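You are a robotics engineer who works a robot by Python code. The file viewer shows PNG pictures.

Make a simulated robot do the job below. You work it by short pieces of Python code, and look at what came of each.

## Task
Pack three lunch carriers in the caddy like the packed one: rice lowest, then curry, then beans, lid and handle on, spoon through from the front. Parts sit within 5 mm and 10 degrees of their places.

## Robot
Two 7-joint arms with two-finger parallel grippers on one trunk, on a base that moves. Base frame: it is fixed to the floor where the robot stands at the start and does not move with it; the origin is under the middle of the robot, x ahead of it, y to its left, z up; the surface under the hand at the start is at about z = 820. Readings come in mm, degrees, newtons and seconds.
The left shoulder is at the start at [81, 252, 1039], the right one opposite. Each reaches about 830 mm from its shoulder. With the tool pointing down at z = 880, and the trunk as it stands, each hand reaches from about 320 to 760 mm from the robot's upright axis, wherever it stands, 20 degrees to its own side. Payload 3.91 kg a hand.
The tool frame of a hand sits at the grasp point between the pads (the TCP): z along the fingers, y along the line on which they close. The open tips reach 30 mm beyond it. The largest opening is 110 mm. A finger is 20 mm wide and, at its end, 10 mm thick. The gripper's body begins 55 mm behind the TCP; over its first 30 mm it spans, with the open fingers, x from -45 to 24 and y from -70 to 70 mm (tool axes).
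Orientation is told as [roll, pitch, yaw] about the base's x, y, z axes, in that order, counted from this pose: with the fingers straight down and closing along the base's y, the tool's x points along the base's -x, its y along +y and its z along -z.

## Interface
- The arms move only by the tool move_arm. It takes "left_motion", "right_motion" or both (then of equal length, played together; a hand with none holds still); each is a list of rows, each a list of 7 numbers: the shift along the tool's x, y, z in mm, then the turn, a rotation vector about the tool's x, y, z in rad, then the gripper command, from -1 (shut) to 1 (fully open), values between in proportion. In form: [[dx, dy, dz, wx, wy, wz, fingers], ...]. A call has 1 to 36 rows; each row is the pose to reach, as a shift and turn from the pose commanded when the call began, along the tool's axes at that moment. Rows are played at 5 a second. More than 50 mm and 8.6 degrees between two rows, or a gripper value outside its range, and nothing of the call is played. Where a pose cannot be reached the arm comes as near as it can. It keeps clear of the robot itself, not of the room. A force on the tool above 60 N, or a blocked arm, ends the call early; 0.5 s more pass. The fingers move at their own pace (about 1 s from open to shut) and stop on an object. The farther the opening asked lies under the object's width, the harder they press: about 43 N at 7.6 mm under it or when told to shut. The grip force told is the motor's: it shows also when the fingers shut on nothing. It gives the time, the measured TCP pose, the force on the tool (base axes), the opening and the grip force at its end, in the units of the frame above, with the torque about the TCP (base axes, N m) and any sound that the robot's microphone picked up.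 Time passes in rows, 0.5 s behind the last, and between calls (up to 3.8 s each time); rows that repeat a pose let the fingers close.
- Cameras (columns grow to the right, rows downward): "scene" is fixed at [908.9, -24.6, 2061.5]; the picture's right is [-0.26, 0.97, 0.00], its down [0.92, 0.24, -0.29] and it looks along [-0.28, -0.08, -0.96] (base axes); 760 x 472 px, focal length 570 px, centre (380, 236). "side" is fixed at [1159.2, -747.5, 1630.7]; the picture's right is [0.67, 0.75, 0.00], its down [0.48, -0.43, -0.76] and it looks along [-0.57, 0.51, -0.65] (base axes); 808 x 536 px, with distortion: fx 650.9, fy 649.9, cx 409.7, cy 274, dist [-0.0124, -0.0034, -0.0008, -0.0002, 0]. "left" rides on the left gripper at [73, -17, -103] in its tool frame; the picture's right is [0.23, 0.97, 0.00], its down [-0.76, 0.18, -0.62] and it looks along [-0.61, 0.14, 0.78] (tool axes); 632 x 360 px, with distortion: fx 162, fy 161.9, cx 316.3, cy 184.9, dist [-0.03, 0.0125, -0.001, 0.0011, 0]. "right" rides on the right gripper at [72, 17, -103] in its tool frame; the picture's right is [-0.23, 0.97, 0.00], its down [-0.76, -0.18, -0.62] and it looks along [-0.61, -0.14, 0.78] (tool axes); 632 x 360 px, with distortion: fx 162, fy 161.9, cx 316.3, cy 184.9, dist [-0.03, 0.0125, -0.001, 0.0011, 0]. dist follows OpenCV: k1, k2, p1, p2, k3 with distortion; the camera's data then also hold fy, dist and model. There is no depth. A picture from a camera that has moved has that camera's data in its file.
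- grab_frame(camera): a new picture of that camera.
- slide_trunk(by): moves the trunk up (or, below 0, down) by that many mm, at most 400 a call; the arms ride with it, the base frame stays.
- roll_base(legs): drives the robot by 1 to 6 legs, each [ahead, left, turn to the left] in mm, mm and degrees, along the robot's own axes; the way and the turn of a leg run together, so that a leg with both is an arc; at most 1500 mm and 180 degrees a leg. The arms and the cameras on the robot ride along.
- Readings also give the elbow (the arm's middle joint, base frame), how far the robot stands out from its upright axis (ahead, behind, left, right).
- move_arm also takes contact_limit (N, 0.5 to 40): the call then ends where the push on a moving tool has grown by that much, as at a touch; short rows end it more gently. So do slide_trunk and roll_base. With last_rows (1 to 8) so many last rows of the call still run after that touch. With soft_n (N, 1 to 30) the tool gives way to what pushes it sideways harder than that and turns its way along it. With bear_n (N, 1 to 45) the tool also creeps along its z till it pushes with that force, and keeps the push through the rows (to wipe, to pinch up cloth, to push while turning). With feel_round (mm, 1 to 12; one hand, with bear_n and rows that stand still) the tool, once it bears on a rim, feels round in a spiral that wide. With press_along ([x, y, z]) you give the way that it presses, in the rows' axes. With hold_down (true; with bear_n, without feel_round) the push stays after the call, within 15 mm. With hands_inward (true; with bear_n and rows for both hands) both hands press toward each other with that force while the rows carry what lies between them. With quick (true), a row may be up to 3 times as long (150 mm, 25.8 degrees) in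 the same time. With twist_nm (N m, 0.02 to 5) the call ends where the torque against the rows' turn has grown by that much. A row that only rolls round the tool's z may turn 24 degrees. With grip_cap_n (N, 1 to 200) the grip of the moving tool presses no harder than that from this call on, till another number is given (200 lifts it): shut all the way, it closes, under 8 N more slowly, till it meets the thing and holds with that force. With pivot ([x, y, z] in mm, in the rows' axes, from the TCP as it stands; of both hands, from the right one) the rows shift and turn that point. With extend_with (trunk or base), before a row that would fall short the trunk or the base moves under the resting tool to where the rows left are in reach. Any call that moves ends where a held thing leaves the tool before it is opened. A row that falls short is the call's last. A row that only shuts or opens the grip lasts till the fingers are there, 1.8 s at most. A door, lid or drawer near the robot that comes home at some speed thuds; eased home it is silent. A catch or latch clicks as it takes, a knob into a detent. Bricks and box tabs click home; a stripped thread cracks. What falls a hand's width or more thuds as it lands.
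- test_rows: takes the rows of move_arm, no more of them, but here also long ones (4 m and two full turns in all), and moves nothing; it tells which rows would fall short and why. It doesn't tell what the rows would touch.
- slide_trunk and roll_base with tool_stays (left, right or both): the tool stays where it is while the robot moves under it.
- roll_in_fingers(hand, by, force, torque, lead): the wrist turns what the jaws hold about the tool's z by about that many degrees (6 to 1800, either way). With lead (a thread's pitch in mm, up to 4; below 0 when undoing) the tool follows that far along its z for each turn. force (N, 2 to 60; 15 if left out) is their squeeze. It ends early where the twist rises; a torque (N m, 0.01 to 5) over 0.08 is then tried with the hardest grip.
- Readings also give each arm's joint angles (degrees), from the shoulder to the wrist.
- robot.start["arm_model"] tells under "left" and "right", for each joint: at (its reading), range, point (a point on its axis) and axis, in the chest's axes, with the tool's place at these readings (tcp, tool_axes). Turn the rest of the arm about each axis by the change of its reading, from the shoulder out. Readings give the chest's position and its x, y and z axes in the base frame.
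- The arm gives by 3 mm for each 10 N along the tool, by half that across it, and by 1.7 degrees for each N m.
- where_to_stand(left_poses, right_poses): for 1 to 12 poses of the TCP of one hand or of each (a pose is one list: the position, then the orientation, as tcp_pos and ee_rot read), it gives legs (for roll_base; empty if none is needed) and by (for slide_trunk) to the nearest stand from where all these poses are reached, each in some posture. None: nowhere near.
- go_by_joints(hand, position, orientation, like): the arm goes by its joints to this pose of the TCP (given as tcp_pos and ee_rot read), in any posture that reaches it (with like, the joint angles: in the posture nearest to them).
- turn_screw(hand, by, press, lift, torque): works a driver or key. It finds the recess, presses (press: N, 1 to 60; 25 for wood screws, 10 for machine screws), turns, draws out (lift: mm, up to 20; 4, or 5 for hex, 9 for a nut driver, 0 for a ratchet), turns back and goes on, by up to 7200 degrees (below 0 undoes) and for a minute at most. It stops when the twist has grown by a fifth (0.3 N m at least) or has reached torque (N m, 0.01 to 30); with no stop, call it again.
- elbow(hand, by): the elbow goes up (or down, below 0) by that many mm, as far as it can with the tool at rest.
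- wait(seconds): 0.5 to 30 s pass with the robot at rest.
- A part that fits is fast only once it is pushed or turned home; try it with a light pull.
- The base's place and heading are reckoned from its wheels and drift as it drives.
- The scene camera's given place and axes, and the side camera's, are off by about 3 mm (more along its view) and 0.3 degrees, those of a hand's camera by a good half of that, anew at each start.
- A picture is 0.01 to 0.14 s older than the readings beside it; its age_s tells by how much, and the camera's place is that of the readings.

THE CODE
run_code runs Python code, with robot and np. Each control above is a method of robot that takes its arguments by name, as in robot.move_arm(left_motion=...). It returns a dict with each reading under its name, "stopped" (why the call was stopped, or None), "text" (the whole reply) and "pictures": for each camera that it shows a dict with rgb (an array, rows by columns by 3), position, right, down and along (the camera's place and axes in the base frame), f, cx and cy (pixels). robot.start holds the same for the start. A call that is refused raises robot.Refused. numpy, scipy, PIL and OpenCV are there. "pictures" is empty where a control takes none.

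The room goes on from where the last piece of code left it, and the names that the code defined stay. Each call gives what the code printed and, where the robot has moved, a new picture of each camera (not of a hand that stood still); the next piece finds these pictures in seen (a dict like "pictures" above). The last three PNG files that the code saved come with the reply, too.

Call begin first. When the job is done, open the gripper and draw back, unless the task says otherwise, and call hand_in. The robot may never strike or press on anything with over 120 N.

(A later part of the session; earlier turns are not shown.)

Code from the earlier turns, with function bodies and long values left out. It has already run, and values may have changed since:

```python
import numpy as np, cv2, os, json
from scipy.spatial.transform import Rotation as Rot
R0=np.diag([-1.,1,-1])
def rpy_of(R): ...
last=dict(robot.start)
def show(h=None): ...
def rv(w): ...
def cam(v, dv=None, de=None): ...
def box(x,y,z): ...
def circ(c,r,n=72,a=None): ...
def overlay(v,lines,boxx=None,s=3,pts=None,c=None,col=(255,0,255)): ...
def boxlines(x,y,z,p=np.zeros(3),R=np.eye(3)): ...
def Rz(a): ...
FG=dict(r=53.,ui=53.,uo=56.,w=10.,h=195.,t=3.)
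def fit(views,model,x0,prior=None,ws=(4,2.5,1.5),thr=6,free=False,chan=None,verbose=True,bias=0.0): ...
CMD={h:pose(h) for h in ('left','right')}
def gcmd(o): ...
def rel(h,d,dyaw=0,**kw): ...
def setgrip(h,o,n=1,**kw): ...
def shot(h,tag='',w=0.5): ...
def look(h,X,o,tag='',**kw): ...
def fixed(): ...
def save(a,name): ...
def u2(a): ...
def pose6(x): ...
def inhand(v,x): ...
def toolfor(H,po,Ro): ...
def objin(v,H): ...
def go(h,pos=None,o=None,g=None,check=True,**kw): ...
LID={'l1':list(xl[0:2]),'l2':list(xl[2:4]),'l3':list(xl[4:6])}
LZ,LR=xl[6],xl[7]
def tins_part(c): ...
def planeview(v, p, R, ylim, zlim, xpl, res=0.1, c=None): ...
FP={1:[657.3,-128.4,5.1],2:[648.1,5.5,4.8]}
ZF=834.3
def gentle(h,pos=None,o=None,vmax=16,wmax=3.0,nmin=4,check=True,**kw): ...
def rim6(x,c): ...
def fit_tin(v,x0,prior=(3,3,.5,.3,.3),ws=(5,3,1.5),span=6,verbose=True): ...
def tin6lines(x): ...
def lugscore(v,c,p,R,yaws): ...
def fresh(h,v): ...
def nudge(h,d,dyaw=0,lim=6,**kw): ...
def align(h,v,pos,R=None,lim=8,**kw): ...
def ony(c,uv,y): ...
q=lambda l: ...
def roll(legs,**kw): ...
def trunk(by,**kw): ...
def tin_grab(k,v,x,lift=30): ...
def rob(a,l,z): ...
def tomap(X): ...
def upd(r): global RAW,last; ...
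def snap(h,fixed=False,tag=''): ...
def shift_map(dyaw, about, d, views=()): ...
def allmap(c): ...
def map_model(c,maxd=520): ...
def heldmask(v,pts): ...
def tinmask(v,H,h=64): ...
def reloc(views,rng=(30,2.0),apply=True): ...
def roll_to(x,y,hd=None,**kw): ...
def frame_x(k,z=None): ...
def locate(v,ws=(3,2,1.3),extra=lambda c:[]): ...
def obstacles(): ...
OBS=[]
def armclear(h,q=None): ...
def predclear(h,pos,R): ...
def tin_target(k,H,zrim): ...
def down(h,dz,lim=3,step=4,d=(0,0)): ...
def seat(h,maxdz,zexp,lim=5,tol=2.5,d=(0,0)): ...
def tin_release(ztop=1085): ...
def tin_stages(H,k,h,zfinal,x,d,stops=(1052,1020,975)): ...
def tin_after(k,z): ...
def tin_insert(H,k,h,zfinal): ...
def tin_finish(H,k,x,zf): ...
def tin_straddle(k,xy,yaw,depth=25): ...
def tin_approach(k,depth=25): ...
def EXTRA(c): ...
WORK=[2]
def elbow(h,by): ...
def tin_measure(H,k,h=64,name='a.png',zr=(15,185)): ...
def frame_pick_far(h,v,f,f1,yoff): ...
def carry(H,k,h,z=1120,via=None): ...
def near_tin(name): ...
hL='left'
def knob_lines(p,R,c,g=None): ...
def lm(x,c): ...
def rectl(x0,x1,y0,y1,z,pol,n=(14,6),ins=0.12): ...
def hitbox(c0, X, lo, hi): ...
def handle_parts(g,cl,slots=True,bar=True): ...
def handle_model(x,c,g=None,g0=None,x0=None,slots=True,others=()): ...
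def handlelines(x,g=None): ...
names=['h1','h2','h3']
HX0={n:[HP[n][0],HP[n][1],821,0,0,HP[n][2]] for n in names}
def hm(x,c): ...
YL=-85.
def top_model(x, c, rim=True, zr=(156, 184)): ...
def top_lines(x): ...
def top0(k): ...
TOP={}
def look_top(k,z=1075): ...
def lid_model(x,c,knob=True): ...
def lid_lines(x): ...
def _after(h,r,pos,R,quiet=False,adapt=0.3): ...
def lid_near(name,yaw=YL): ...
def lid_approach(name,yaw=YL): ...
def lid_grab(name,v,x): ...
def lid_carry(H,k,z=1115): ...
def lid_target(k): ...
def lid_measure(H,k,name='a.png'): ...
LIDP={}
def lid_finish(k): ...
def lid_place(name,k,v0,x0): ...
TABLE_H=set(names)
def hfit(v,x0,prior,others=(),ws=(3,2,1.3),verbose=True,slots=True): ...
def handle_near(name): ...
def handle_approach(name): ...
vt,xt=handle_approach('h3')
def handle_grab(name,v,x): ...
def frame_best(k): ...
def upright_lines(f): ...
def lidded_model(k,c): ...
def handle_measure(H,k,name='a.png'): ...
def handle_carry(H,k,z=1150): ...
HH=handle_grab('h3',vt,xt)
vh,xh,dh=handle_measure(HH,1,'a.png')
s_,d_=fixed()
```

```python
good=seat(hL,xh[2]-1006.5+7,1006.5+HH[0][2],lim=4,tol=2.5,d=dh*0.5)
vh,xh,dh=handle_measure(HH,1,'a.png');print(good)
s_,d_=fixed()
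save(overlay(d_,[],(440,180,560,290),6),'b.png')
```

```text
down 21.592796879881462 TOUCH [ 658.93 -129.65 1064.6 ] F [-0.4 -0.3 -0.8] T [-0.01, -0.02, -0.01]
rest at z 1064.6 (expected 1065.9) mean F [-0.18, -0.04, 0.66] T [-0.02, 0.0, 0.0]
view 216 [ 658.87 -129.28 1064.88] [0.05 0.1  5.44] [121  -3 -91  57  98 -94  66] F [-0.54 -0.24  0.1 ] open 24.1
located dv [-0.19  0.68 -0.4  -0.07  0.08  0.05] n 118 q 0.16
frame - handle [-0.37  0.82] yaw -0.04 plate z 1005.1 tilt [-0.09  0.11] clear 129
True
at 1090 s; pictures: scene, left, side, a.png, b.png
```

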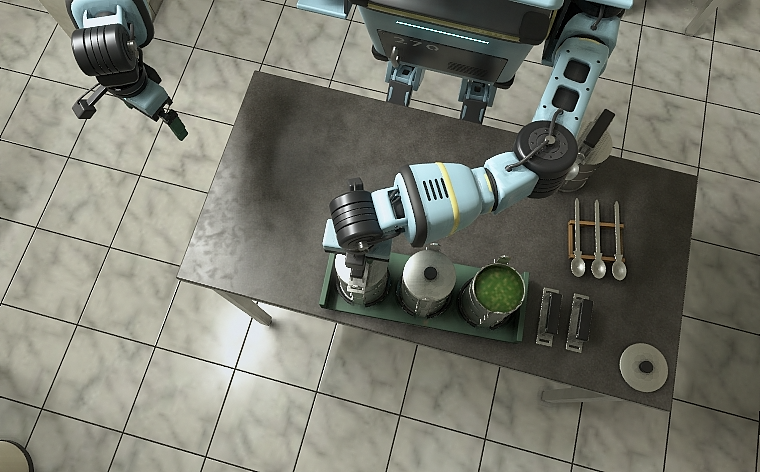

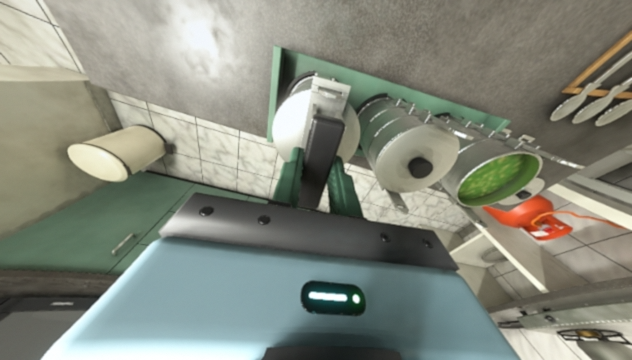

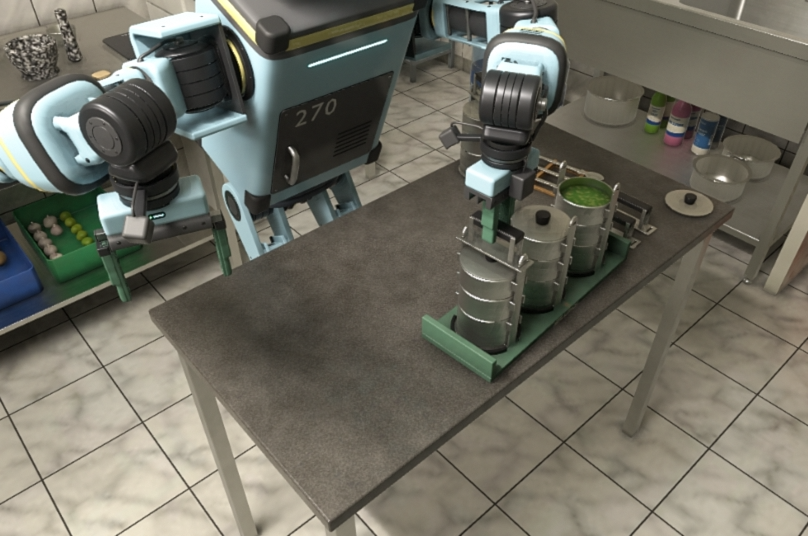

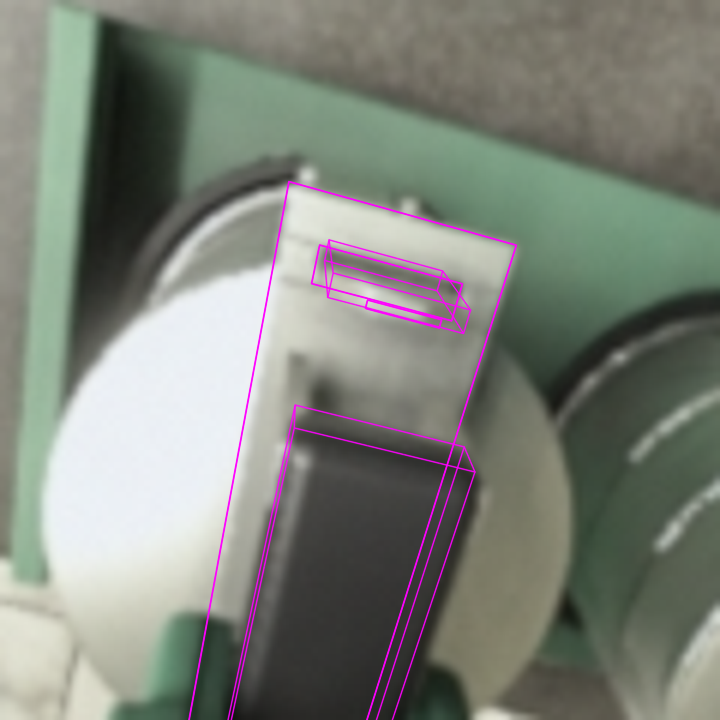

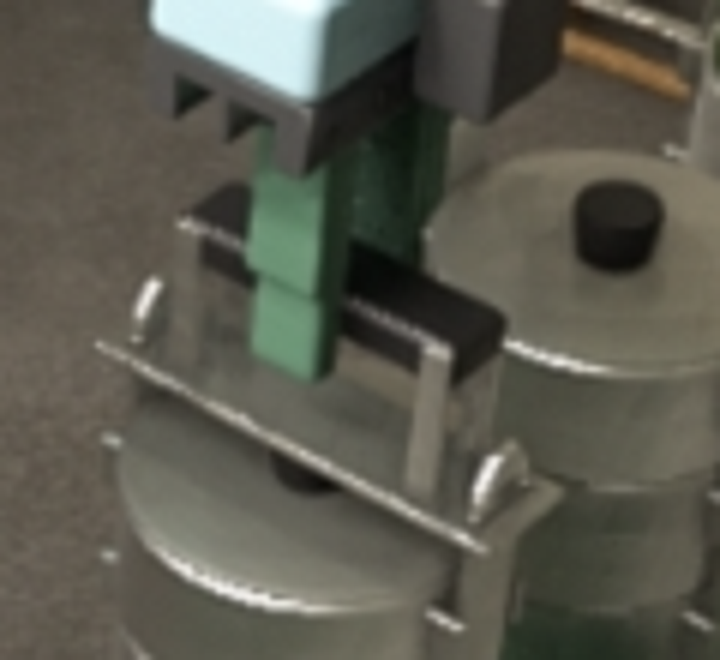

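```python
HANDP={}
def handle_finish(k,x):
    setgrip(hL,30);setgrip(hL,56)
    rel(hL,[0,0,10],step=4);rel(hL,[0,0,30],step=12)
    v=shot(hL);WORK[:]=[k];locate(v,extra=lambda c:sum([lidded_model(j,c) for j in LIDP if abs(j-k)==1 and j not in HANDP],[]))
    x0=np.array(x);x0[3:5]=0
    xs=fit([v],lambda y,c:[(X,Xo,0) for X,Xo,_ in handle_model(y,c,x0=x0,slots=False)],x0,prior=[1.5,1.5,1,.7,.7,1],ws=(2.5,1.5));HANDP[k]=xs
    OBS.extend([[*(np.array(FP[k][:2])+s*43*u2(FP[k][2])),1052] for s in (-1,0,1)])
    save(overlay(v,handlelines(xs)+upright_lines(frame_best(k)),(265,45,385,185),5),'a.png');return xs
xq=handle_finish(1,xh)
go(hL,CMD[hL][0]+[0,0,35],CMD[hL][1],step=15)
handle_near('h2')
vt,xt=handle_approach('h2')
```

```text
view 217 [ 658.39 -128.82 1105.58] [0.09 0.08 5.54] [124  -4 -89  54 100 -98  64] F [ 0.18  0.38 -0.32] open 56.2
located dv [-0.03  0.03 -0.42 -0.07  0.07 -0.04] n 89 q 0.16
fit [ 658.02 -128.24 1004.97   -0.03   -0.07    5.15] sd [0.21 0.23 0.99 0.7  0.7  0.34] n 36 q 0.22
pred (70, np.float64(0.0), [105, 60, -100, 84, 88, -74, 26])
view 218 [624.55 344.74 911.86] [ 0.24 -0.09  1.27] [105  61 -95  86  87 -80  26] F [-0.41  0.25  0.49] open 42.1
fit [626.34 343.17 820.05  -0.     0.     1.12] sd [0.13 0.29 0.39 0.15 0.15 0.38] n 50 q 0.03
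align by [ 1.79 -1.57 -9.86] [-0.24  0.08 -0.22]
view 219 [625.29 342.72 901.68] [-0.21 -0.18  0.78] [104  61 -94  86  87 -78  26] F [ 0.39  0.02 -0.01] open 42.1
fit [626.31 343.49 820.05  -0.     0.     1.03] sd [0.12 0.16 0.39 0.15 0.15 0.22] n 59 q 0.03
down 22.63074588099755 ok [627.65 342.9  879.6 ] F [-0.7  0.3  0. ] T [0.03, 0.0, 0.0]
view 220 [627.01 342.69 879.44] [-0.23 -0.16  0.75] [102  60 -95  84  86 -76  25] F [ 0.   -0.27  0.11] open 42.1
fit [626.89 343.25 820.03  -0.    -0.     0.99] sd [0.11 0.15 0.39 0.15 0.15 0.2 ] n 59 q 0.04
tool - handle [ 0.12 -0.56 59.41] yaw -0.2418863280868333 clear 66
at 1109 s; pictures: scene, left, side, a.png, b.png
```

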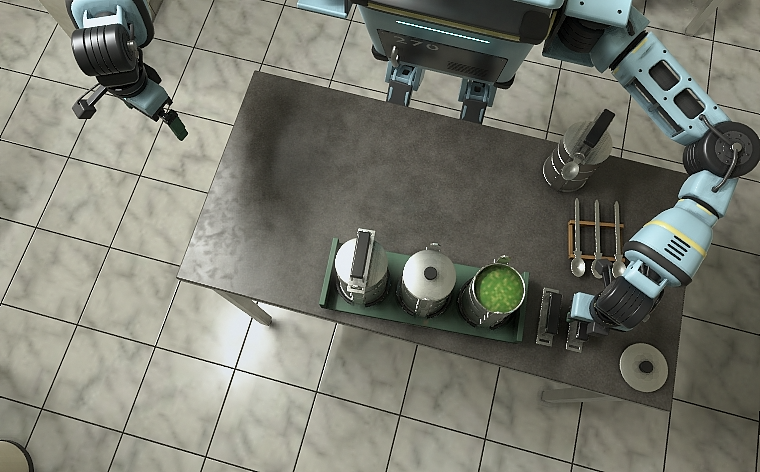

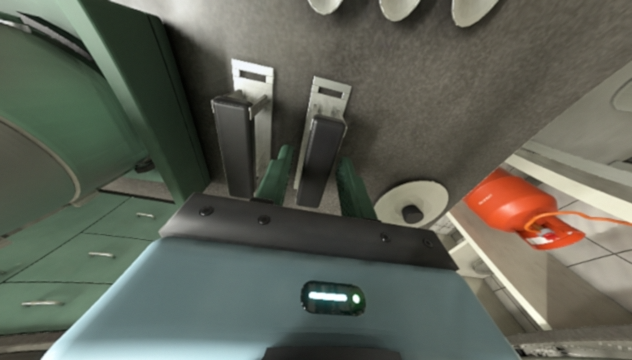

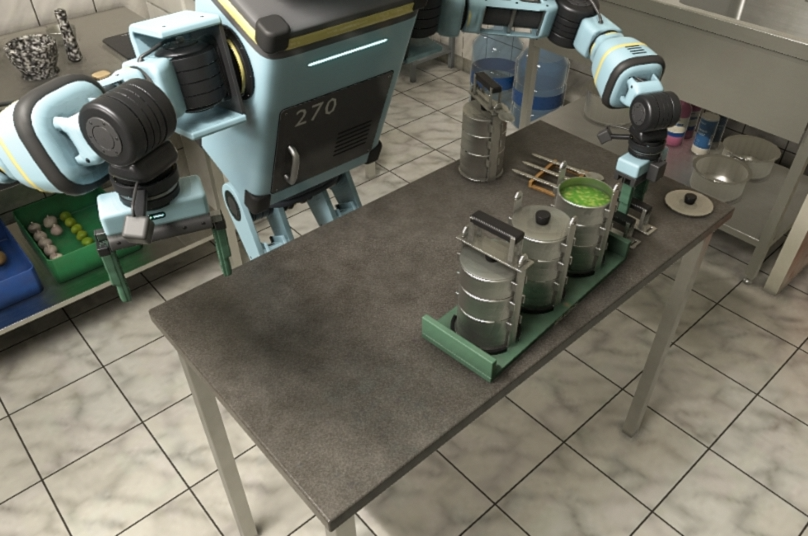

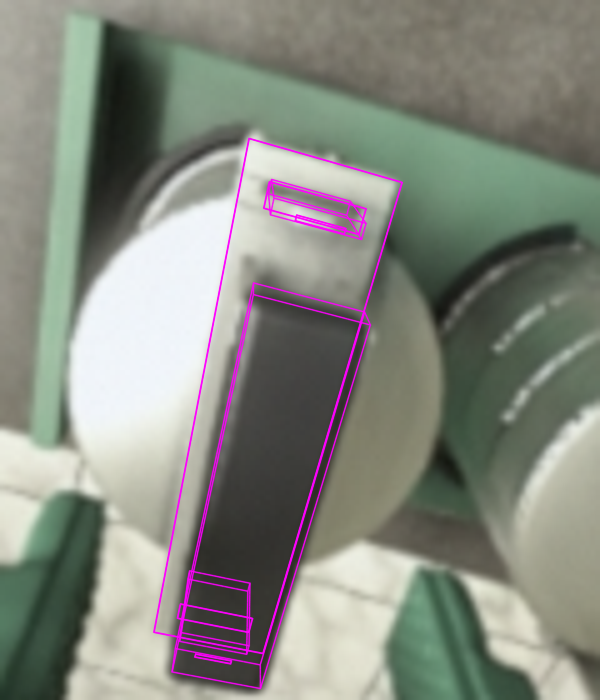

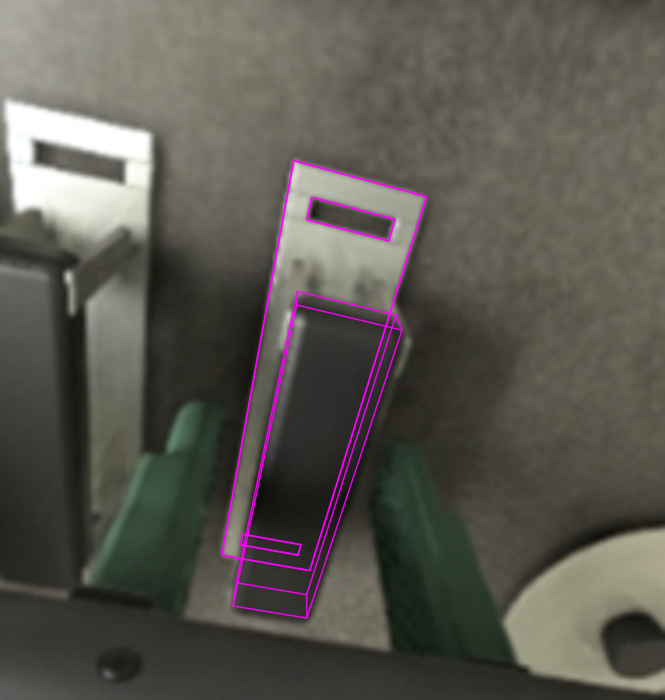

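```python
def handle_place(name,k,v0,x0):
    H=handle_grab(name,v0,x0)
    handle_carry(H,k)
    v,x,d=handle_measure(H,k,'a.png');dy=frame_best(k)[2]-x[5]
    nudge(hL,[*(d*0.8),1036-x[2]],dyaw=dy if abs(dy)>0.35 else 0,step=3)
    v,x,d=handle_measure(H,k,'a.png');assert np.linalg.norm(d)<1.8
    ok=down(hL,x[2]-1021,lim=2.5,step=1.5,d=d*0.6)
    v,x,d=handle_measure(H,k,'b.png');assert ok and np.linalg.norm(d)<1.8
    good=seat(hL,x[2]-1005.2+7,1005.2+H[0][2],lim=4,tol=1.8,d=d*0.5)
    v,x,d=handle_measure(H,k,'b.png');print('seated',good);return H,x,good
HH,xh,good=handle_place('h2',2,vt,xt)
assert good
xq=handle_finish(2,xh)
s_,d_=fixed()
save(overlay(d_,[],(440,150,620,290),5),'b.png')
```

```text
left pos [627.54 343.4  879.6 ] rot [-0.3   0.1   0.79] F [-0.8  0.  -0.3] T [-0.01, -0.01, 0.02] open 24.0 gf 41.6 q [102, 60, -95, 84, 87, -76, 25]
view 221 [627.39 343.65 898.31] [-0.32  0.07  0.77] [105  60 -96  84  88 -78  25] F [ 0.21  0.26 -0.78] open 24.0
fit [627.15 343.17 838.92  -0.08   0.23   0.81] sd [0.14 0.29 0.66 0.5  0.39 0.36] n 47 q 0.11
H [ 0.17 -0.15 59.39] [-0.24  0.17 -0.05] before [ 0.28  0.8  59.41]
view 222 [ 648.26    6.28 1109.94] [-0.32 -0.23  4.91] [123  20 -88  79 100 -98  65] F [ 0.15  0.02 -0.92] open 24.0
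located dv [ 0.19  0.91 -0.    0.09  0.08 -0.1 ] n 132 q 0.19
frame - handle [-0.23 -1.22] yaw -0.05 plate z 1050.5 tilt [0.02 0.01] clear 119
view 223 [ 647.43    6.2  1095.29] [-0.32 -0.25  4.9 ] [122  21 -88  80  99 -97  65] F [-0.33 -0.18 -0.54] open 24.0
located dv [ 0.12  0.3   0.78  0.07  0.07 -0.04] n 138 q 0.21
frame - handle [ 0.62 -0.5 ] yaw -0.11 plate z 1036.7 tilt [-0.01 -0.02] clear 115
down 15.669360106197246 ok [ 646.82    5.92 1080.1 ] F [ 0.3 -0.7 -0.1] T [0.02, 0.04, -0.02]
view 224 [ 647.06    5.53 1080.2 ] [-0.34 -0.26  4.87] [120  21 -88  81  97 -96  66] F [ 0.17 -0.2  -1.15] open 24.0
located dv [ 0.4   0.76  0.32  0.12  0.09 -0.02] n 131 q 0.23
frame - handle [ 0.72 -0.33] yaw -0.09 plate z 1021.1 tilt [ 0.02 -0.02] clear 111
down 22.918169181725943 TOUCH [ 647.86    4.24 1065.5 ] F [ 0.2 -0.2 -0.8] T [-0.01, 0.01, -0.01]
rest at z 1065.5 (expected 1064.6) mean F [0.48, 0.09, 0.22] T [0.0, 0.03, -0.03]
view 225 [ 648.07    4.43 1065.79] [-0.33 -0.24  4.88] [121  21 -90  82  98 -94  66] F [-0.41  0.2  -0.07] open 24.0
located dv [ 0.01  1.16  0.48  0.17  0.08 -0.03] n 130 q 0.28
frame - handle [0.12 0.31] yaw -0.09 plate z 1006.9 tilt [ 0.09 -0.01] clear 107
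seated True
view 226 [ 647.7     4.7  1107.69] [-0.31 -0.25  4.88] [124  20 -88  79 100 -98  65] F [-0.15  0.19 -0.03] open 56.1
located dv [-0.01  0.87  0.53  0.08  0.03 -0.11] n 67 q 0.22
fit [ 647.39    6.01 1006.7    -0.02   -0.08    4.7 ] sd [0.22 0.24 0.98 0.7  0.69 0.32] n 34 q 0.21
at 1139 s; pictures: scene, left, side, c.png, a.png, b.png
```

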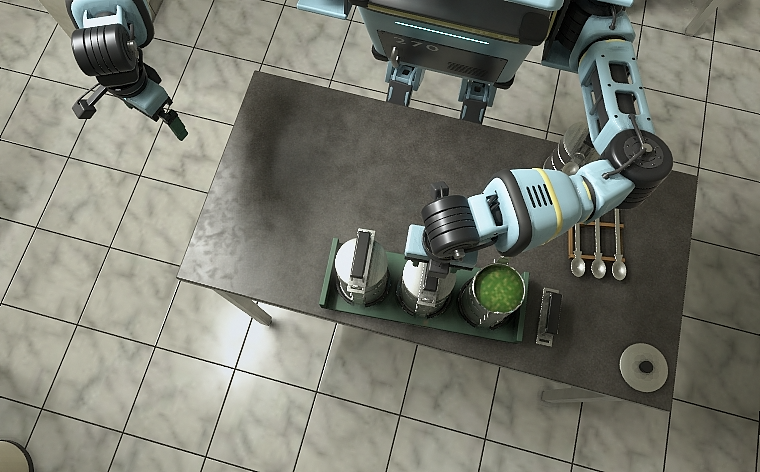

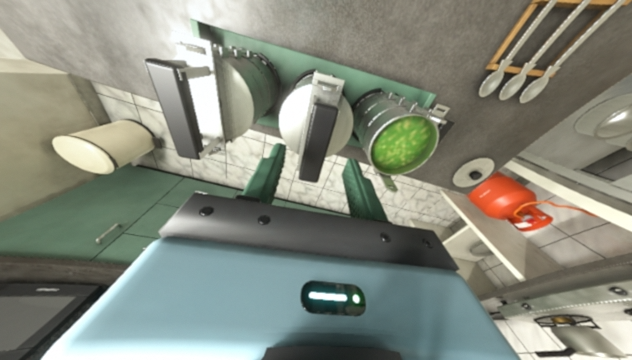

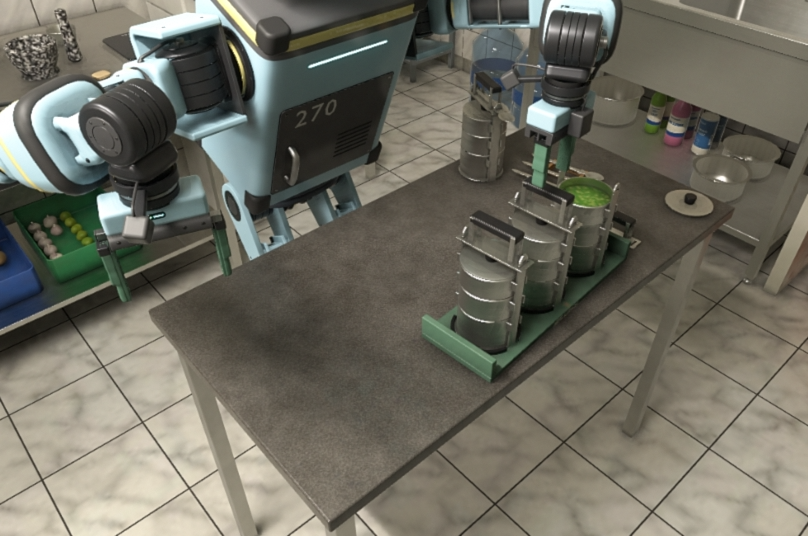

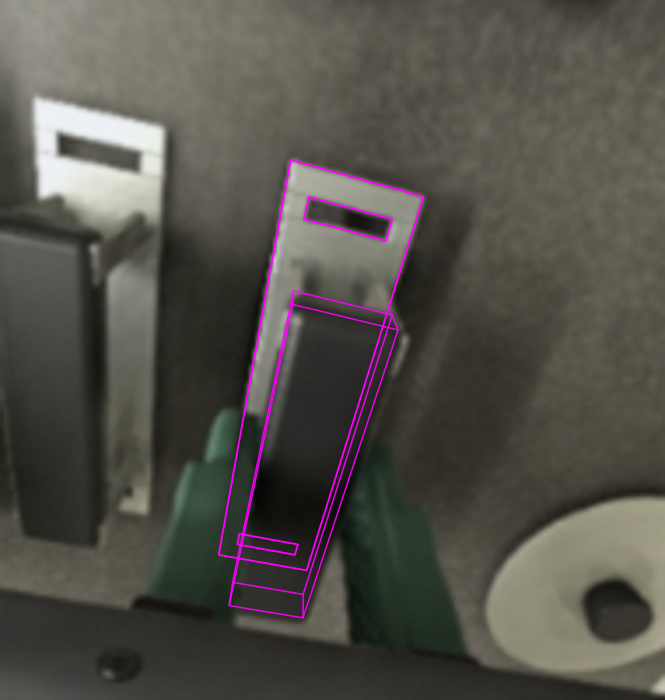

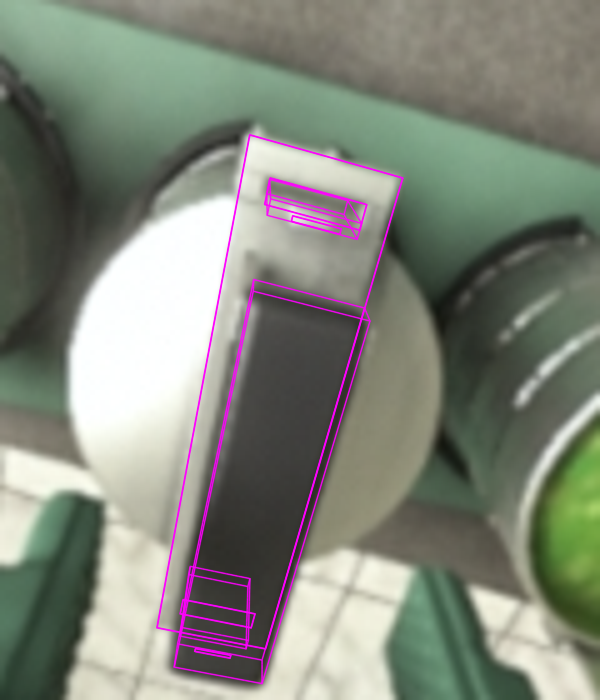

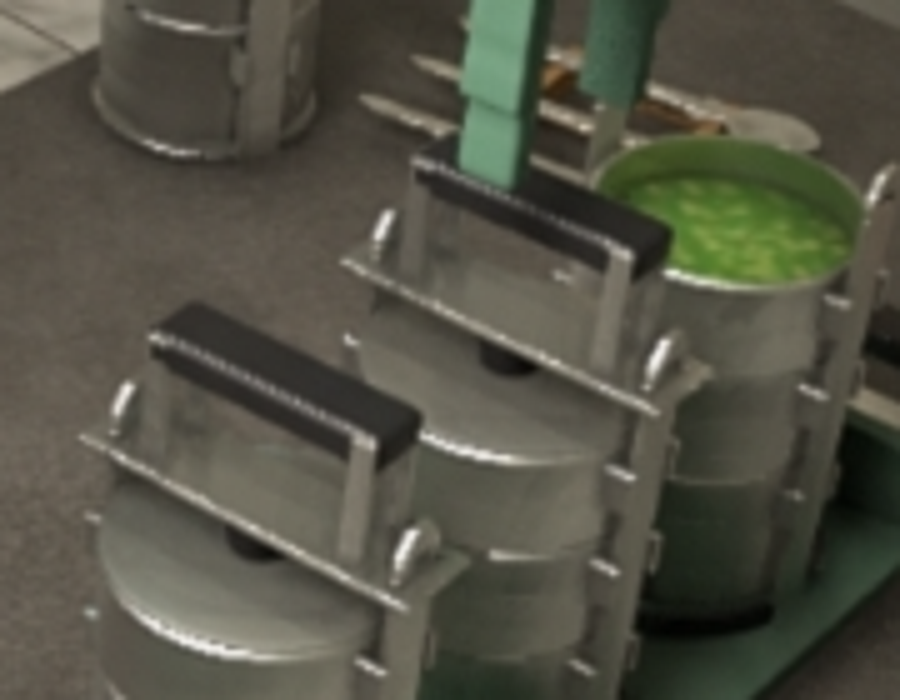

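```python
go(hL,CMD[hL][0]+[0,0,35],CMD[hL][1],step=15)
go(hL,[650,170,1140],[0,0,-30],g=1.0,step=25)
go('right',[560,-400,1125],[0,0,172],step=30)
r=roll_to(112,-25,0)
WORK[:]=[0]
vl=shot('left');vr=shot('right')
reloc([vl,vr],rng=(15,2))
print(last['robot x, y, heading'])
for P,o in [([*LID['l3'],857],YL),([637,139,1022],YL),([629,278,879],2)]:
    print(np.round(P),o,predclear('left',P,[0,0,o]))
```

```text
base [107.   -27.35  -0.01] stopped None out [599.0, 280.0, 516.0, 591.0]
view 227 [ 656.53  229.55 1139.39] [ -0.26  -0.13 -30.02] [ 126   40  -85   84   99 -104   15] F [-0.32 -0.23  0.14] open 110.1
view 228 [ 566.99 -340.72 1123.09] [ -0.01   0.1  172.08] [123  59 -81 107 -79 106  58] F [0.09 0.18 0.1 ] open 110.0
coarse [0. 0. 0.] 1185 median -28
map seen at [ 0.24  0.51 -0.13]
ODO 1.31 [-8.89 -0.9   0.  ] base [106.75 -27.65   0.11]
[106.75 -27.65   0.11]
[684. 494. 857.] -85.0 (67, np.float64(0.0), [99, 51, -93, 51, 92, -75, -85])
[ 637  139 1022] -85.0 (82, np.float64(0.0), [115, 34, -89, 93, 92, -93, -26])
[629 278 879] 2 (69, np.float64(0.0), [102, 50, -95, 93, 83, -78, 46])
at 1147 s; pictures: scene, right, left, side
```

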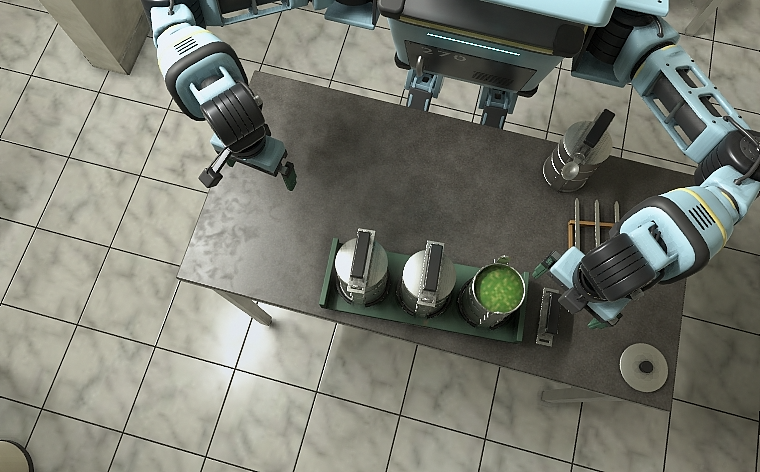

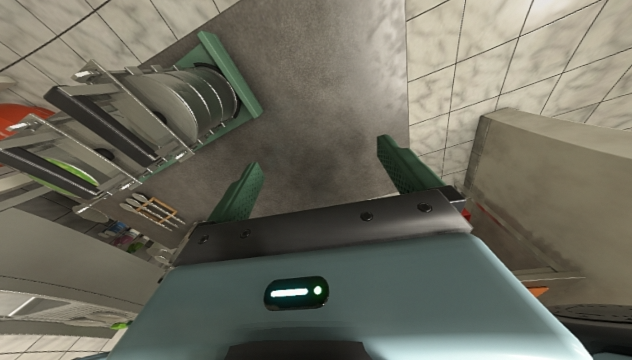

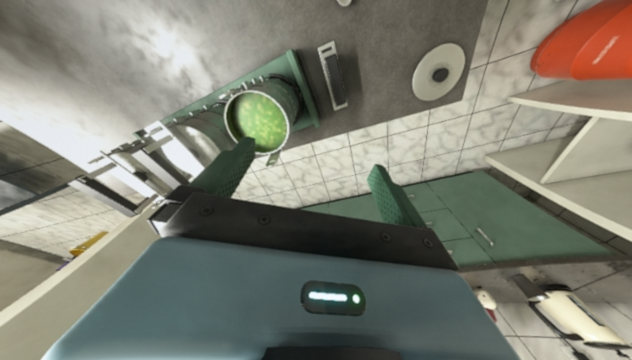

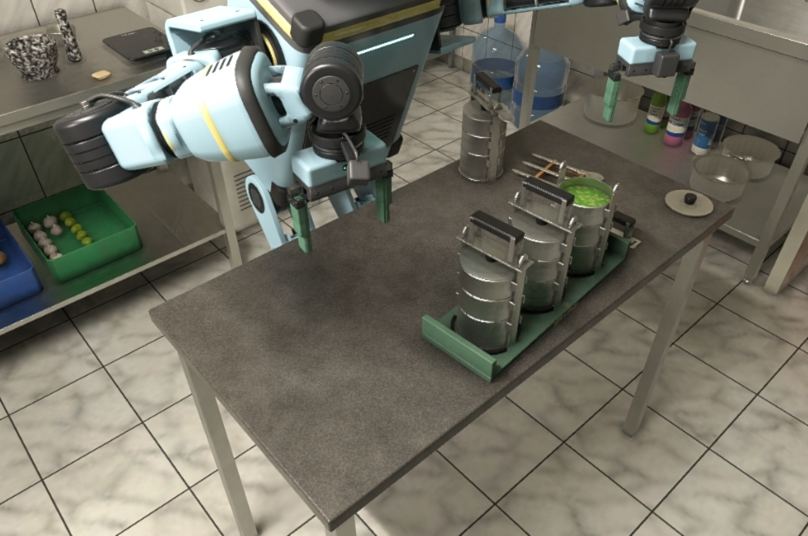

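```python
go(hL,[FP[3][0],FP[3][1],1135],[0,0,YL],step=25)
w3,x3=look_top(3)
lid_near('l3')
vt,xt=lid_approach('l3')
```

```text
view 229 [ 637.09  136.24 1076.42] [ -0.09   0.04 -84.74] [119  33 -85  91  96 -99 -26] F [-0.11  0.04  0.48] open 110.1
located dv [ 0.05  0.    0.08  0.   -0.01  0.03] n 19 q 0.22
fit [637.61 138.78   5.   637.22 138.16 986.26] sd [0.53 0.37 0.87 0.17 0.16 0.37] n 120 q 0.06
was [637.2  139.1    4.9  637.1  138.48 986.  ]
pred (65, np.float64(0.0), [99, 51, -90, 52, 90, -76, -85])
view 230 [684.61 493.16 884.53] [  0.08   0.02 -85.01] [100  52 -88  54  89 -79 -84] F [ 0.1  -0.18  0.12] open 59.6
fit [683.55 493.   822.93   0.01   0.03] sd [0.15 0.14 0.32 0.19 0.19] n 79 q 0.12
align by [ -1.07  -0.16 -10.53] [-0.03  0.08  0.01]
view 231 [683.07 492.97 873.91] [  0.13  -0.08 -84.9 ] [ 98  52 -88  53  89 -78 -84] F [-0.05 -0.43 -0.24] open 59.6
fit [683.68 492.44 822.89   0.     0.06] sd [0.15 0.14 0.3  0.19 0.19] n 76 q 0.13
down 15.518840235672428 ok [684.14 494.31 859.2 ] F [-0.3 -0.6  0.3] T [0.01, -0.01, 0.01]
view 232 [684.01 493.79 858.43] [  0.1   -0.   -84.99] [ 97  51 -88  51  89 -76 -85] F [0.55 0.03 0.07] open 59.6
fit [683.78 492.87 822.99  -0.02   0.11] sd [0.15 0.13 0.29 0.18 0.19] n 73 q 0.15
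tool - lid [ 0.23  0.93 35.44] clear 66
at 1165 s; pictures: scene, left, side, b.png
```

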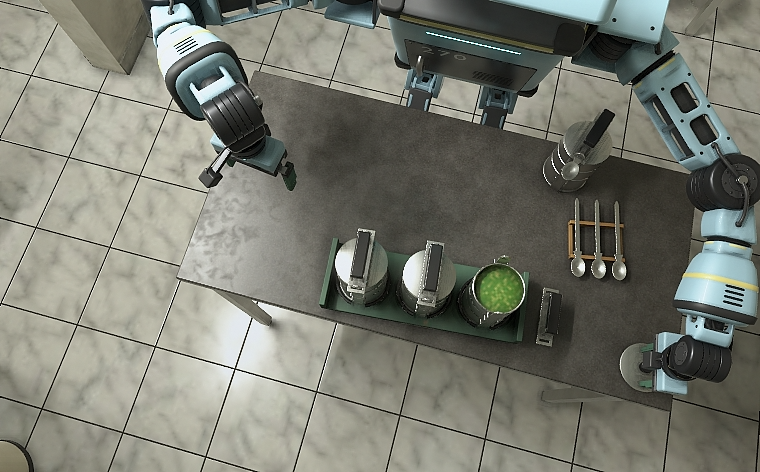

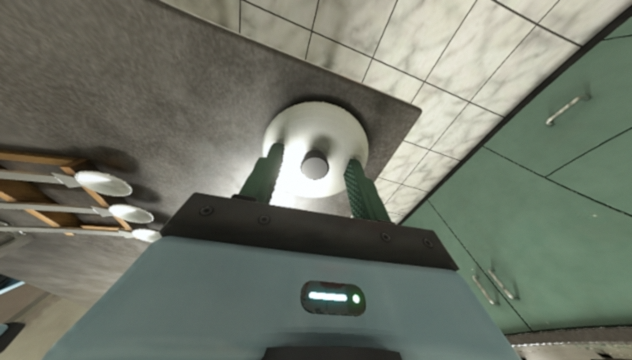

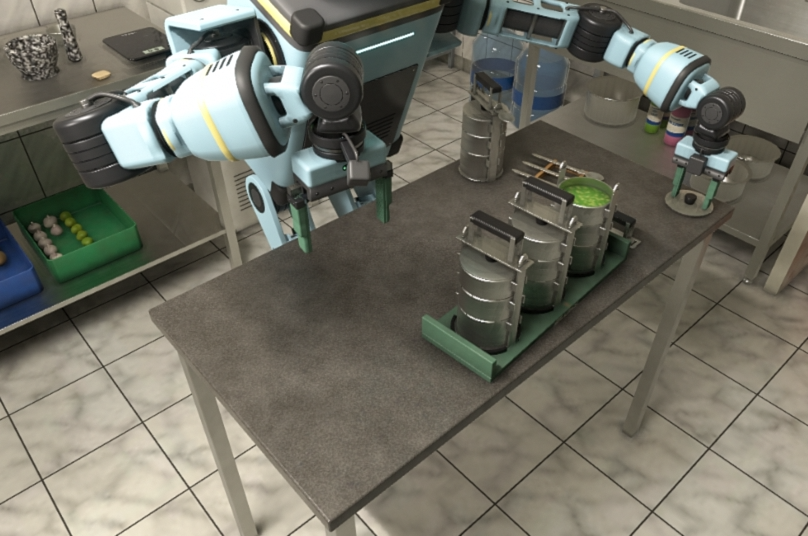

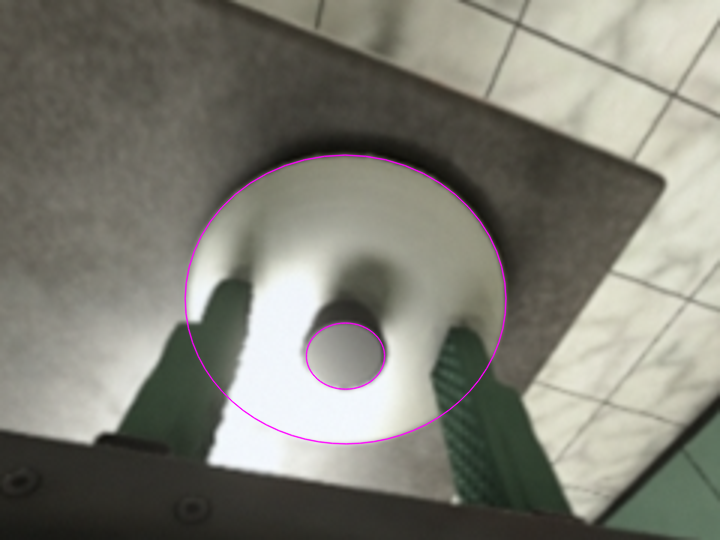

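```python
HL,good=lid_place('l3',3,vt,xt)
assert good
vq,xq=lid_finish(3)
import os
for f_ in ('b.png','c.png'):
    if os.path.exists(f_): os.remove(f_)
```

```text
left pos [684.25 494.11 859.6 ] rot [  0.1    0.   -84.99] F [-1.1  0.1  0.4] T [0.0, 0.01, 0.01] open 23.9 gf 41.2 q [97, 51, -88, 51, 89, -76, -85]
view 233 [683.51 493.32 883.29] [  0.1   -0.01 -84.96] [ 99  52 -87  54  88 -79 -84] F [-0.16  0.02 -0.51] open 23.9
fit [683.98 492.33 847.14  -0.5   -0.11] sd [0.16 0.15 0.41 0.52 0.6 ] n 49 q 0.08
H [-1.02  0.32 36.15] [-0.5  -0.11]
view 234 [ 636.91  139.57 1088.92] [  0.08  -0.02 -84.98] [ 118   33  -83   90   95 -100  -27] F [-0.02 -0.36 -0.67] open 23.9
located dv [-0.31 -0.43  0.19 -0.02 -0.02 -0.01] n 47 q 0.14
target - lid [0.27 0.21] lid z 1053.0 tilt [-0.29 -0.06] seen lid - held [ 0.28 -0.18  0.22] clear 91
view 235 [ 637.28  139.93 1072.01] [  0.14  -0.01 -84.99] [116  33 -83  91  94 -99 -27] F [ 0.24 -0.07 -0.64] open 23.9
located dv [-0.31 -0.76  0.43 -0.03 -0.03 -0.02] n 47 q 0.19
target - lid [-0.15  0.18] lid z 1036.3 tilt [-0.28 -0.13] seen lid - held [-0.08 -0.14  0.25] clear 89
down 21.2879929334822 ok [ 636.84  140.24 1052.  ] F [ 0.5 -0.1  0. ] T [-0.03, -0.02, 0.01]
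view 236 [ 636.85  140.7  1051.94] [  0.13  -0.03 -84.97] [116  34 -86  92  94 -96 -26] F [ 0.12 -0.25 -0.91] open 23.9
located dv [-0.11 -0.54  0.34 -0.02 -0.02 -0.02] n 38 q 0.16
target - lid [ 0.1  -0.79] lid z 1016.1 tilt [-0.29 -0.12] seen lid - held [-0.21 -0.26  0.13] clear 84
down 18.63093537553698 ok [ 637.65  139.75 1031.8 ] F [ 0.6 -0.4 -0.4] T [0.01, 0.02, 0.03]
view 237 [ 637.41  139.33 1031.92] [  0.11  -0.   -85.02] [114  34 -86  93  92 -95 -26] F [ 0.29  0.11 -0.6 ] open 23.9
located dv [-0.28  0.22  0.23  0.01  0.03  0.01] n 51 q 0.17
target - lid [-0.24 -0.22] lid z 996.0 tilt [-0.24 -0.04] seen lid - held [-0.08 -0.36 -0.  ] clear 82
down 15.998316503209594 TOUCH [ 636.39  138.12 1022.3 ] F [ 1.  -1.   0.6] T [-0.02, 0.01, -0.02]
rest at z 1022.3 (expected 1023.2) mean F [0.02, 0.03, 0.39] T [0.01, 0.0, 0.02]
view 238 [ 636.55  138.35 1022.23] [  0.06  -0.02 -84.95] [114  34 -86  93  91 -94 -26] F [-0.06  0.04  0.29] open 23.9
located dv [ 0.55  0.24  0.06  0.   -0.02  0.01] n 54 q 0.10
target - lid [-0.23  0.76] lid z 986.1 tilt [-0.27 -0.04] seen lid - held [-0.12  0.05 -0.02] clear 80
seated True
down 6 TOUCH [ 636.28  138.52 1022.3 ] F [ 0.9 -0.4  1.3] T [0.02, 0.04, 0.0]
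after press z 1022.3 -> 1020.8 [0.02, 0.02, -0.19]
view 239 [ 636.1   137.22 1073.22] [  0.11   0.12 -85.  ] [117  33 -83  92  94 -99 -26] F [ 0.19  0.12 -0.12] open 109.7
located dv [ 0.23  0.83  0.02  0.03 -0.01  0.01] n 66 q 0.13
fit [637.8  138.3  985.87  -0.51   1.23] sd [0.16 0.18 0.48 0.51 0.54] n 95 q 0.12
lid - tin [ 0.58  0.15 -0.39]
at 1200 s; pictures: scene, left, side, a.png
```

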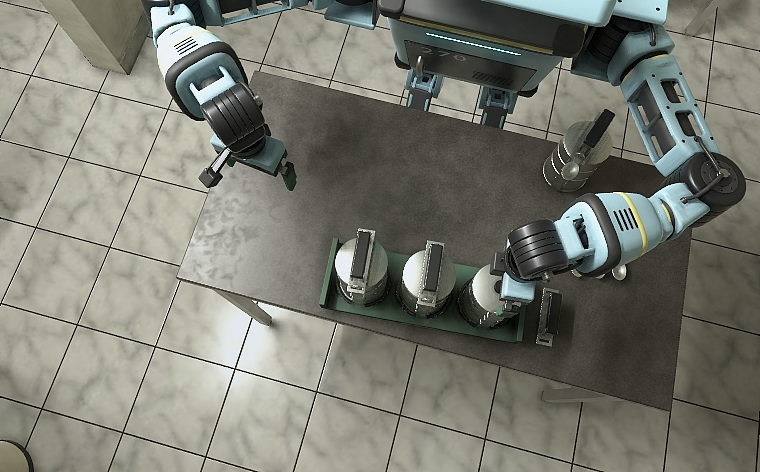

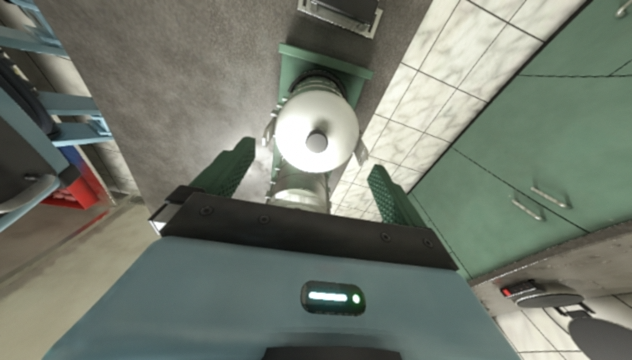

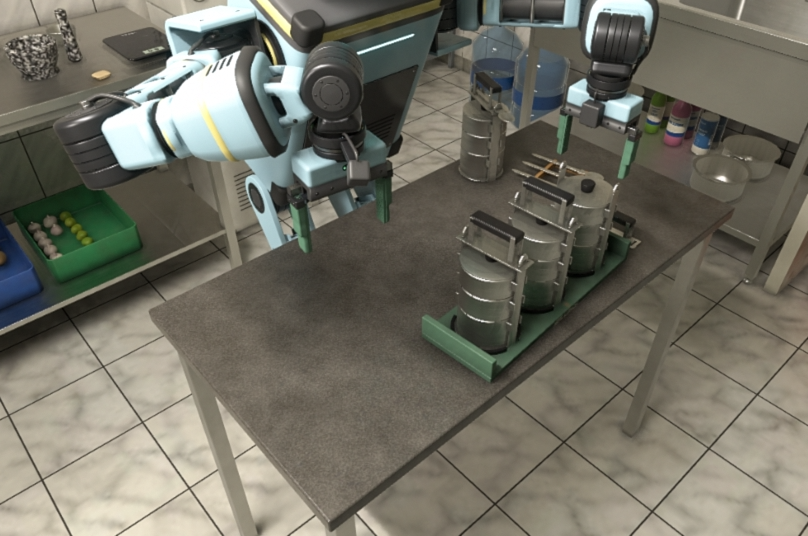

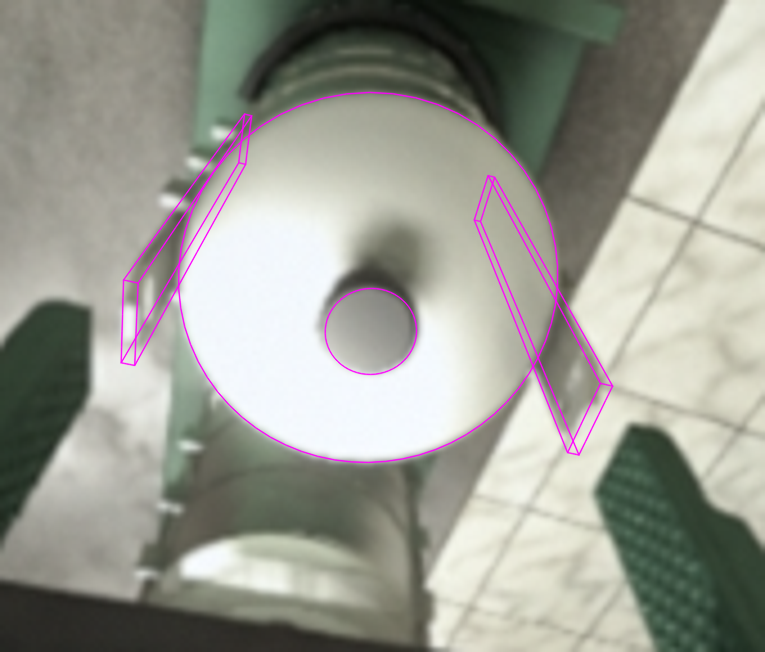

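```python
handle_near('h1')
vt,xt=handle_approach('h1')
```

```text
pred (67, np.float64(0.0), [98, 50, -89, 93, 80, -81, 46])
view 240 [630.15 277.29 911.42] [ 0.02 -0.06  2.5 ] [105  51 -94  95  85 -81  46] F [ 0.22 -0.05  0.09] open 42.0
fit [629.64 276.93 820.05   0.     0.     2.57] sd [0.12 0.18 0.39 0.15 0.15 0.25] n 57 q 0.03
align by [-0.51 -0.36 -9.42] [-0.03  0.06  0.1 ]
view 241 [628.71 278.86 902.93] [ 0.04 -0.04  2.53] [104  51 -94  94  84 -80  46] F [0.18 0.22 0.1 ] open 42.0
fit [629.27 277.53 820.07   0.     0.     2.52] sd [0.12 0.27 0.39 0.15 0.15 0.36] n 50 q 0.03
down 23.863281975214363 ok [628.82 276.49 878.1 ] F [-0.1  0.   0.3] T [0.0, -0.01, 0.02]
view 242 [628.89 275.89 878.41] [ 0.06 -0.06  2.48] [102  50 -94  93  82 -78  46] F [ 0.17 -0.19  0.48] open 42.0
fit [628.74 277.1  820.08   0.     0.     2.5 ] sd [0.11 0.15 0.39 0.15 0.15 0.2 ] n 59 q 0.04
tool - handle [ 0.16 -1.21 58.33] yaw -0.015950027494788355 clear 70
at 1215 s; pictures: scene, left, side, b.png
```

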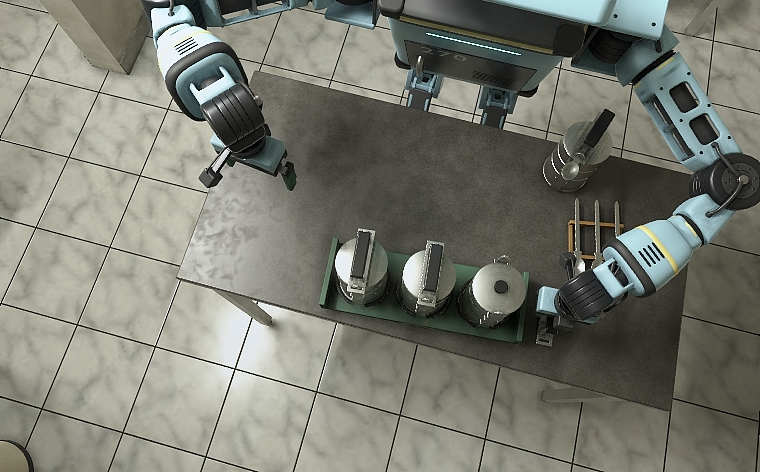

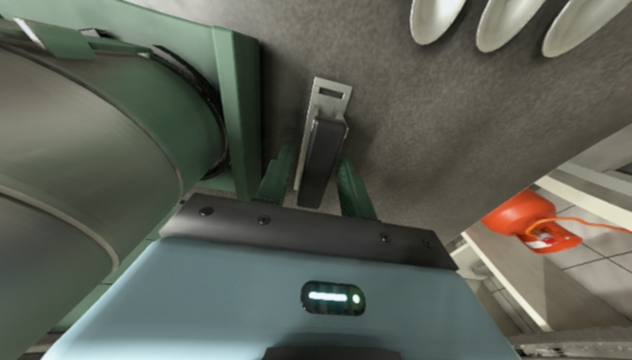

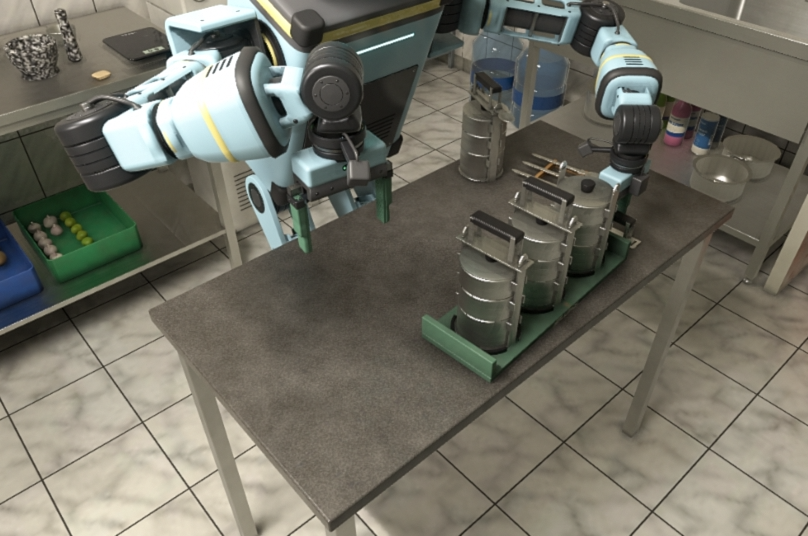

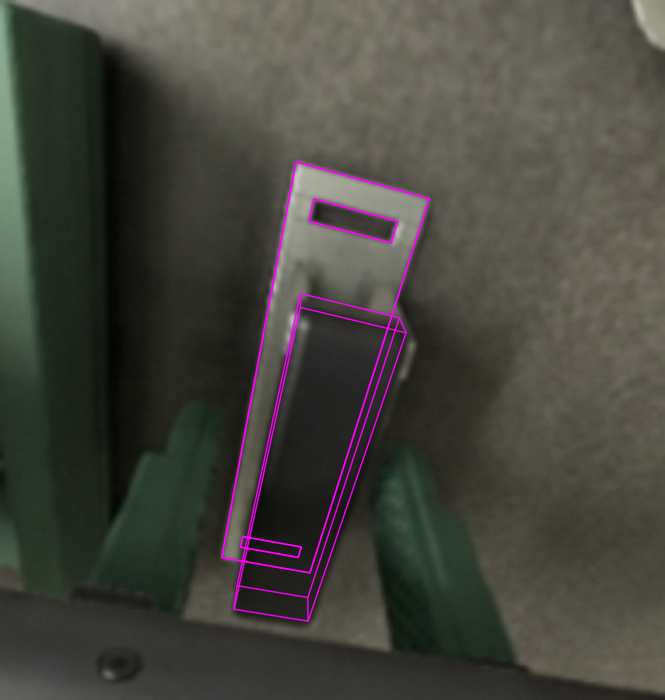

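```python
HH,xh,good=handle_place('h1',3,vt,xt)
assert good
xq=handle_finish(3,xh)
go(hL,CMD[hL][0]+[0,0,35],CMD[hL][1],step=15)
os.remove('c.png')
s_,d_=fixed()
save(overlay(d_,[],(440,140,650,290),4.5),'b.png')
```

```text
left pos [628.72 276.39 878.2 ] rot [0.2  0.   3.11] F [-0.3 -2.   0.4] T [0.0, 0.03, 0.02] open 24.0 gf 41.8 q [102, 50, -94, 93, 82, -78, 47]
view 243 [630.18 276.33 898.44] [ 0.17 -0.07  3.03] [103  51 -93  94  83 -81  47] F [-0.18 -0.11 -0.45] open 24.0
fit [630.   276.22 840.15   0.12   0.     3.  ] sd [0.13 0.28 0.65 0.5  0.39 0.35] n 47 q 0.07
H [ 0.27 -0.28 58.3 ] [0.05 0.07 0.03] before [ 0.16  1.15 58.34]
view 244 [ 639.89  139.18 1108.42] [ 0.08 -0.03  4.93] [ 122   32  -85   88   99 -101   62] F [ 0.09 -0.13 -0.69] open 24.0
located dv [ 0.59  0.45 -0.54  0.03  0.1  -0.01] n 92 q 0.24
frame - handle [-2.76 -0.51] yaw 0.06 plate z 1049.6 tilt [0.07 0.13] clear 92
view 245 [ 635.45  138.54 1096.09] [ 0.07 -0.05  4.93] [121  33 -86  90  98 -99  63] F [-0.26  0.43 -0.84] open 24.0
located dv [ 0.61  0.78 -0.36  0.02  0.05 -0.11] n 91 q 0.30
frame - handle [ 1.6  -0.16] yaw 0.16 plate z 1037.4 tilt [0.04 0.08] clear 94
down 16.434316814855038 ok [ 635.56  139.41 1079.5 ] F [ 0.8 -0.4 -0.7] T [0.02, -0.06, 0.0]
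view 246 [ 636.53  138.84 1079.16] [ 0.11 -0.15  4.96] [120  33 -87  91  97 -98  63] F [ 0.93  0.24 -0.79] open 24.0
located dv [ 0.79  0.87 -0.49  0.01  0.12 -0.06] n 98 q 0.32
frame - handle [ 0.3  -0.61] yaw 0.08 plate z 1020.4 tilt [0.08 0.05] clear 91
down 22.174410323050665 TOUCH [ 636.99  138.24 1064.1 ] F [-0.3 -0.3  0.6] T [0.02, 0.01, 0.02]
rest at z 1064.1 (expected 1063.5) mean F [-0.36, 0.19, 0.26] T [0.0, 0.02, 0.03]
view 247 [ 637.22  137.68 1063.95] [ 0.13 -0.07  4.88] [118  33 -87  91  96 -96  64] F [-0.04 -0.14  0.14] open 24.0
located dv [ 0.73  0.4  -0.8   0.04  0.15 -0.03] n 94 q 0.30
frame - handle [-0.21  0.98] yaw 0.13 plate z 1004.9 tilt [0.13 0.15] clear 89
seated True
view 248 [ 637.34  137.87 1103.36] [ 0.09 -0.07  5.  ] [ 121   32  -85   89   98 -100   63] F [-0.02  0.06  0.21] open 56.0
located dv [-0.26 -0.02 -0.   -0.    0.04 -0.09] n 24 q 0.18
fit [ 637.08  138.1  1004.76   -0.02   -0.04    4.59] sd [0.22 0.23 0.98 0.7  0.69 0.33] n 33 q 0.19
at 1242 s; pictures: scene, left, side, a.png, b.png
```

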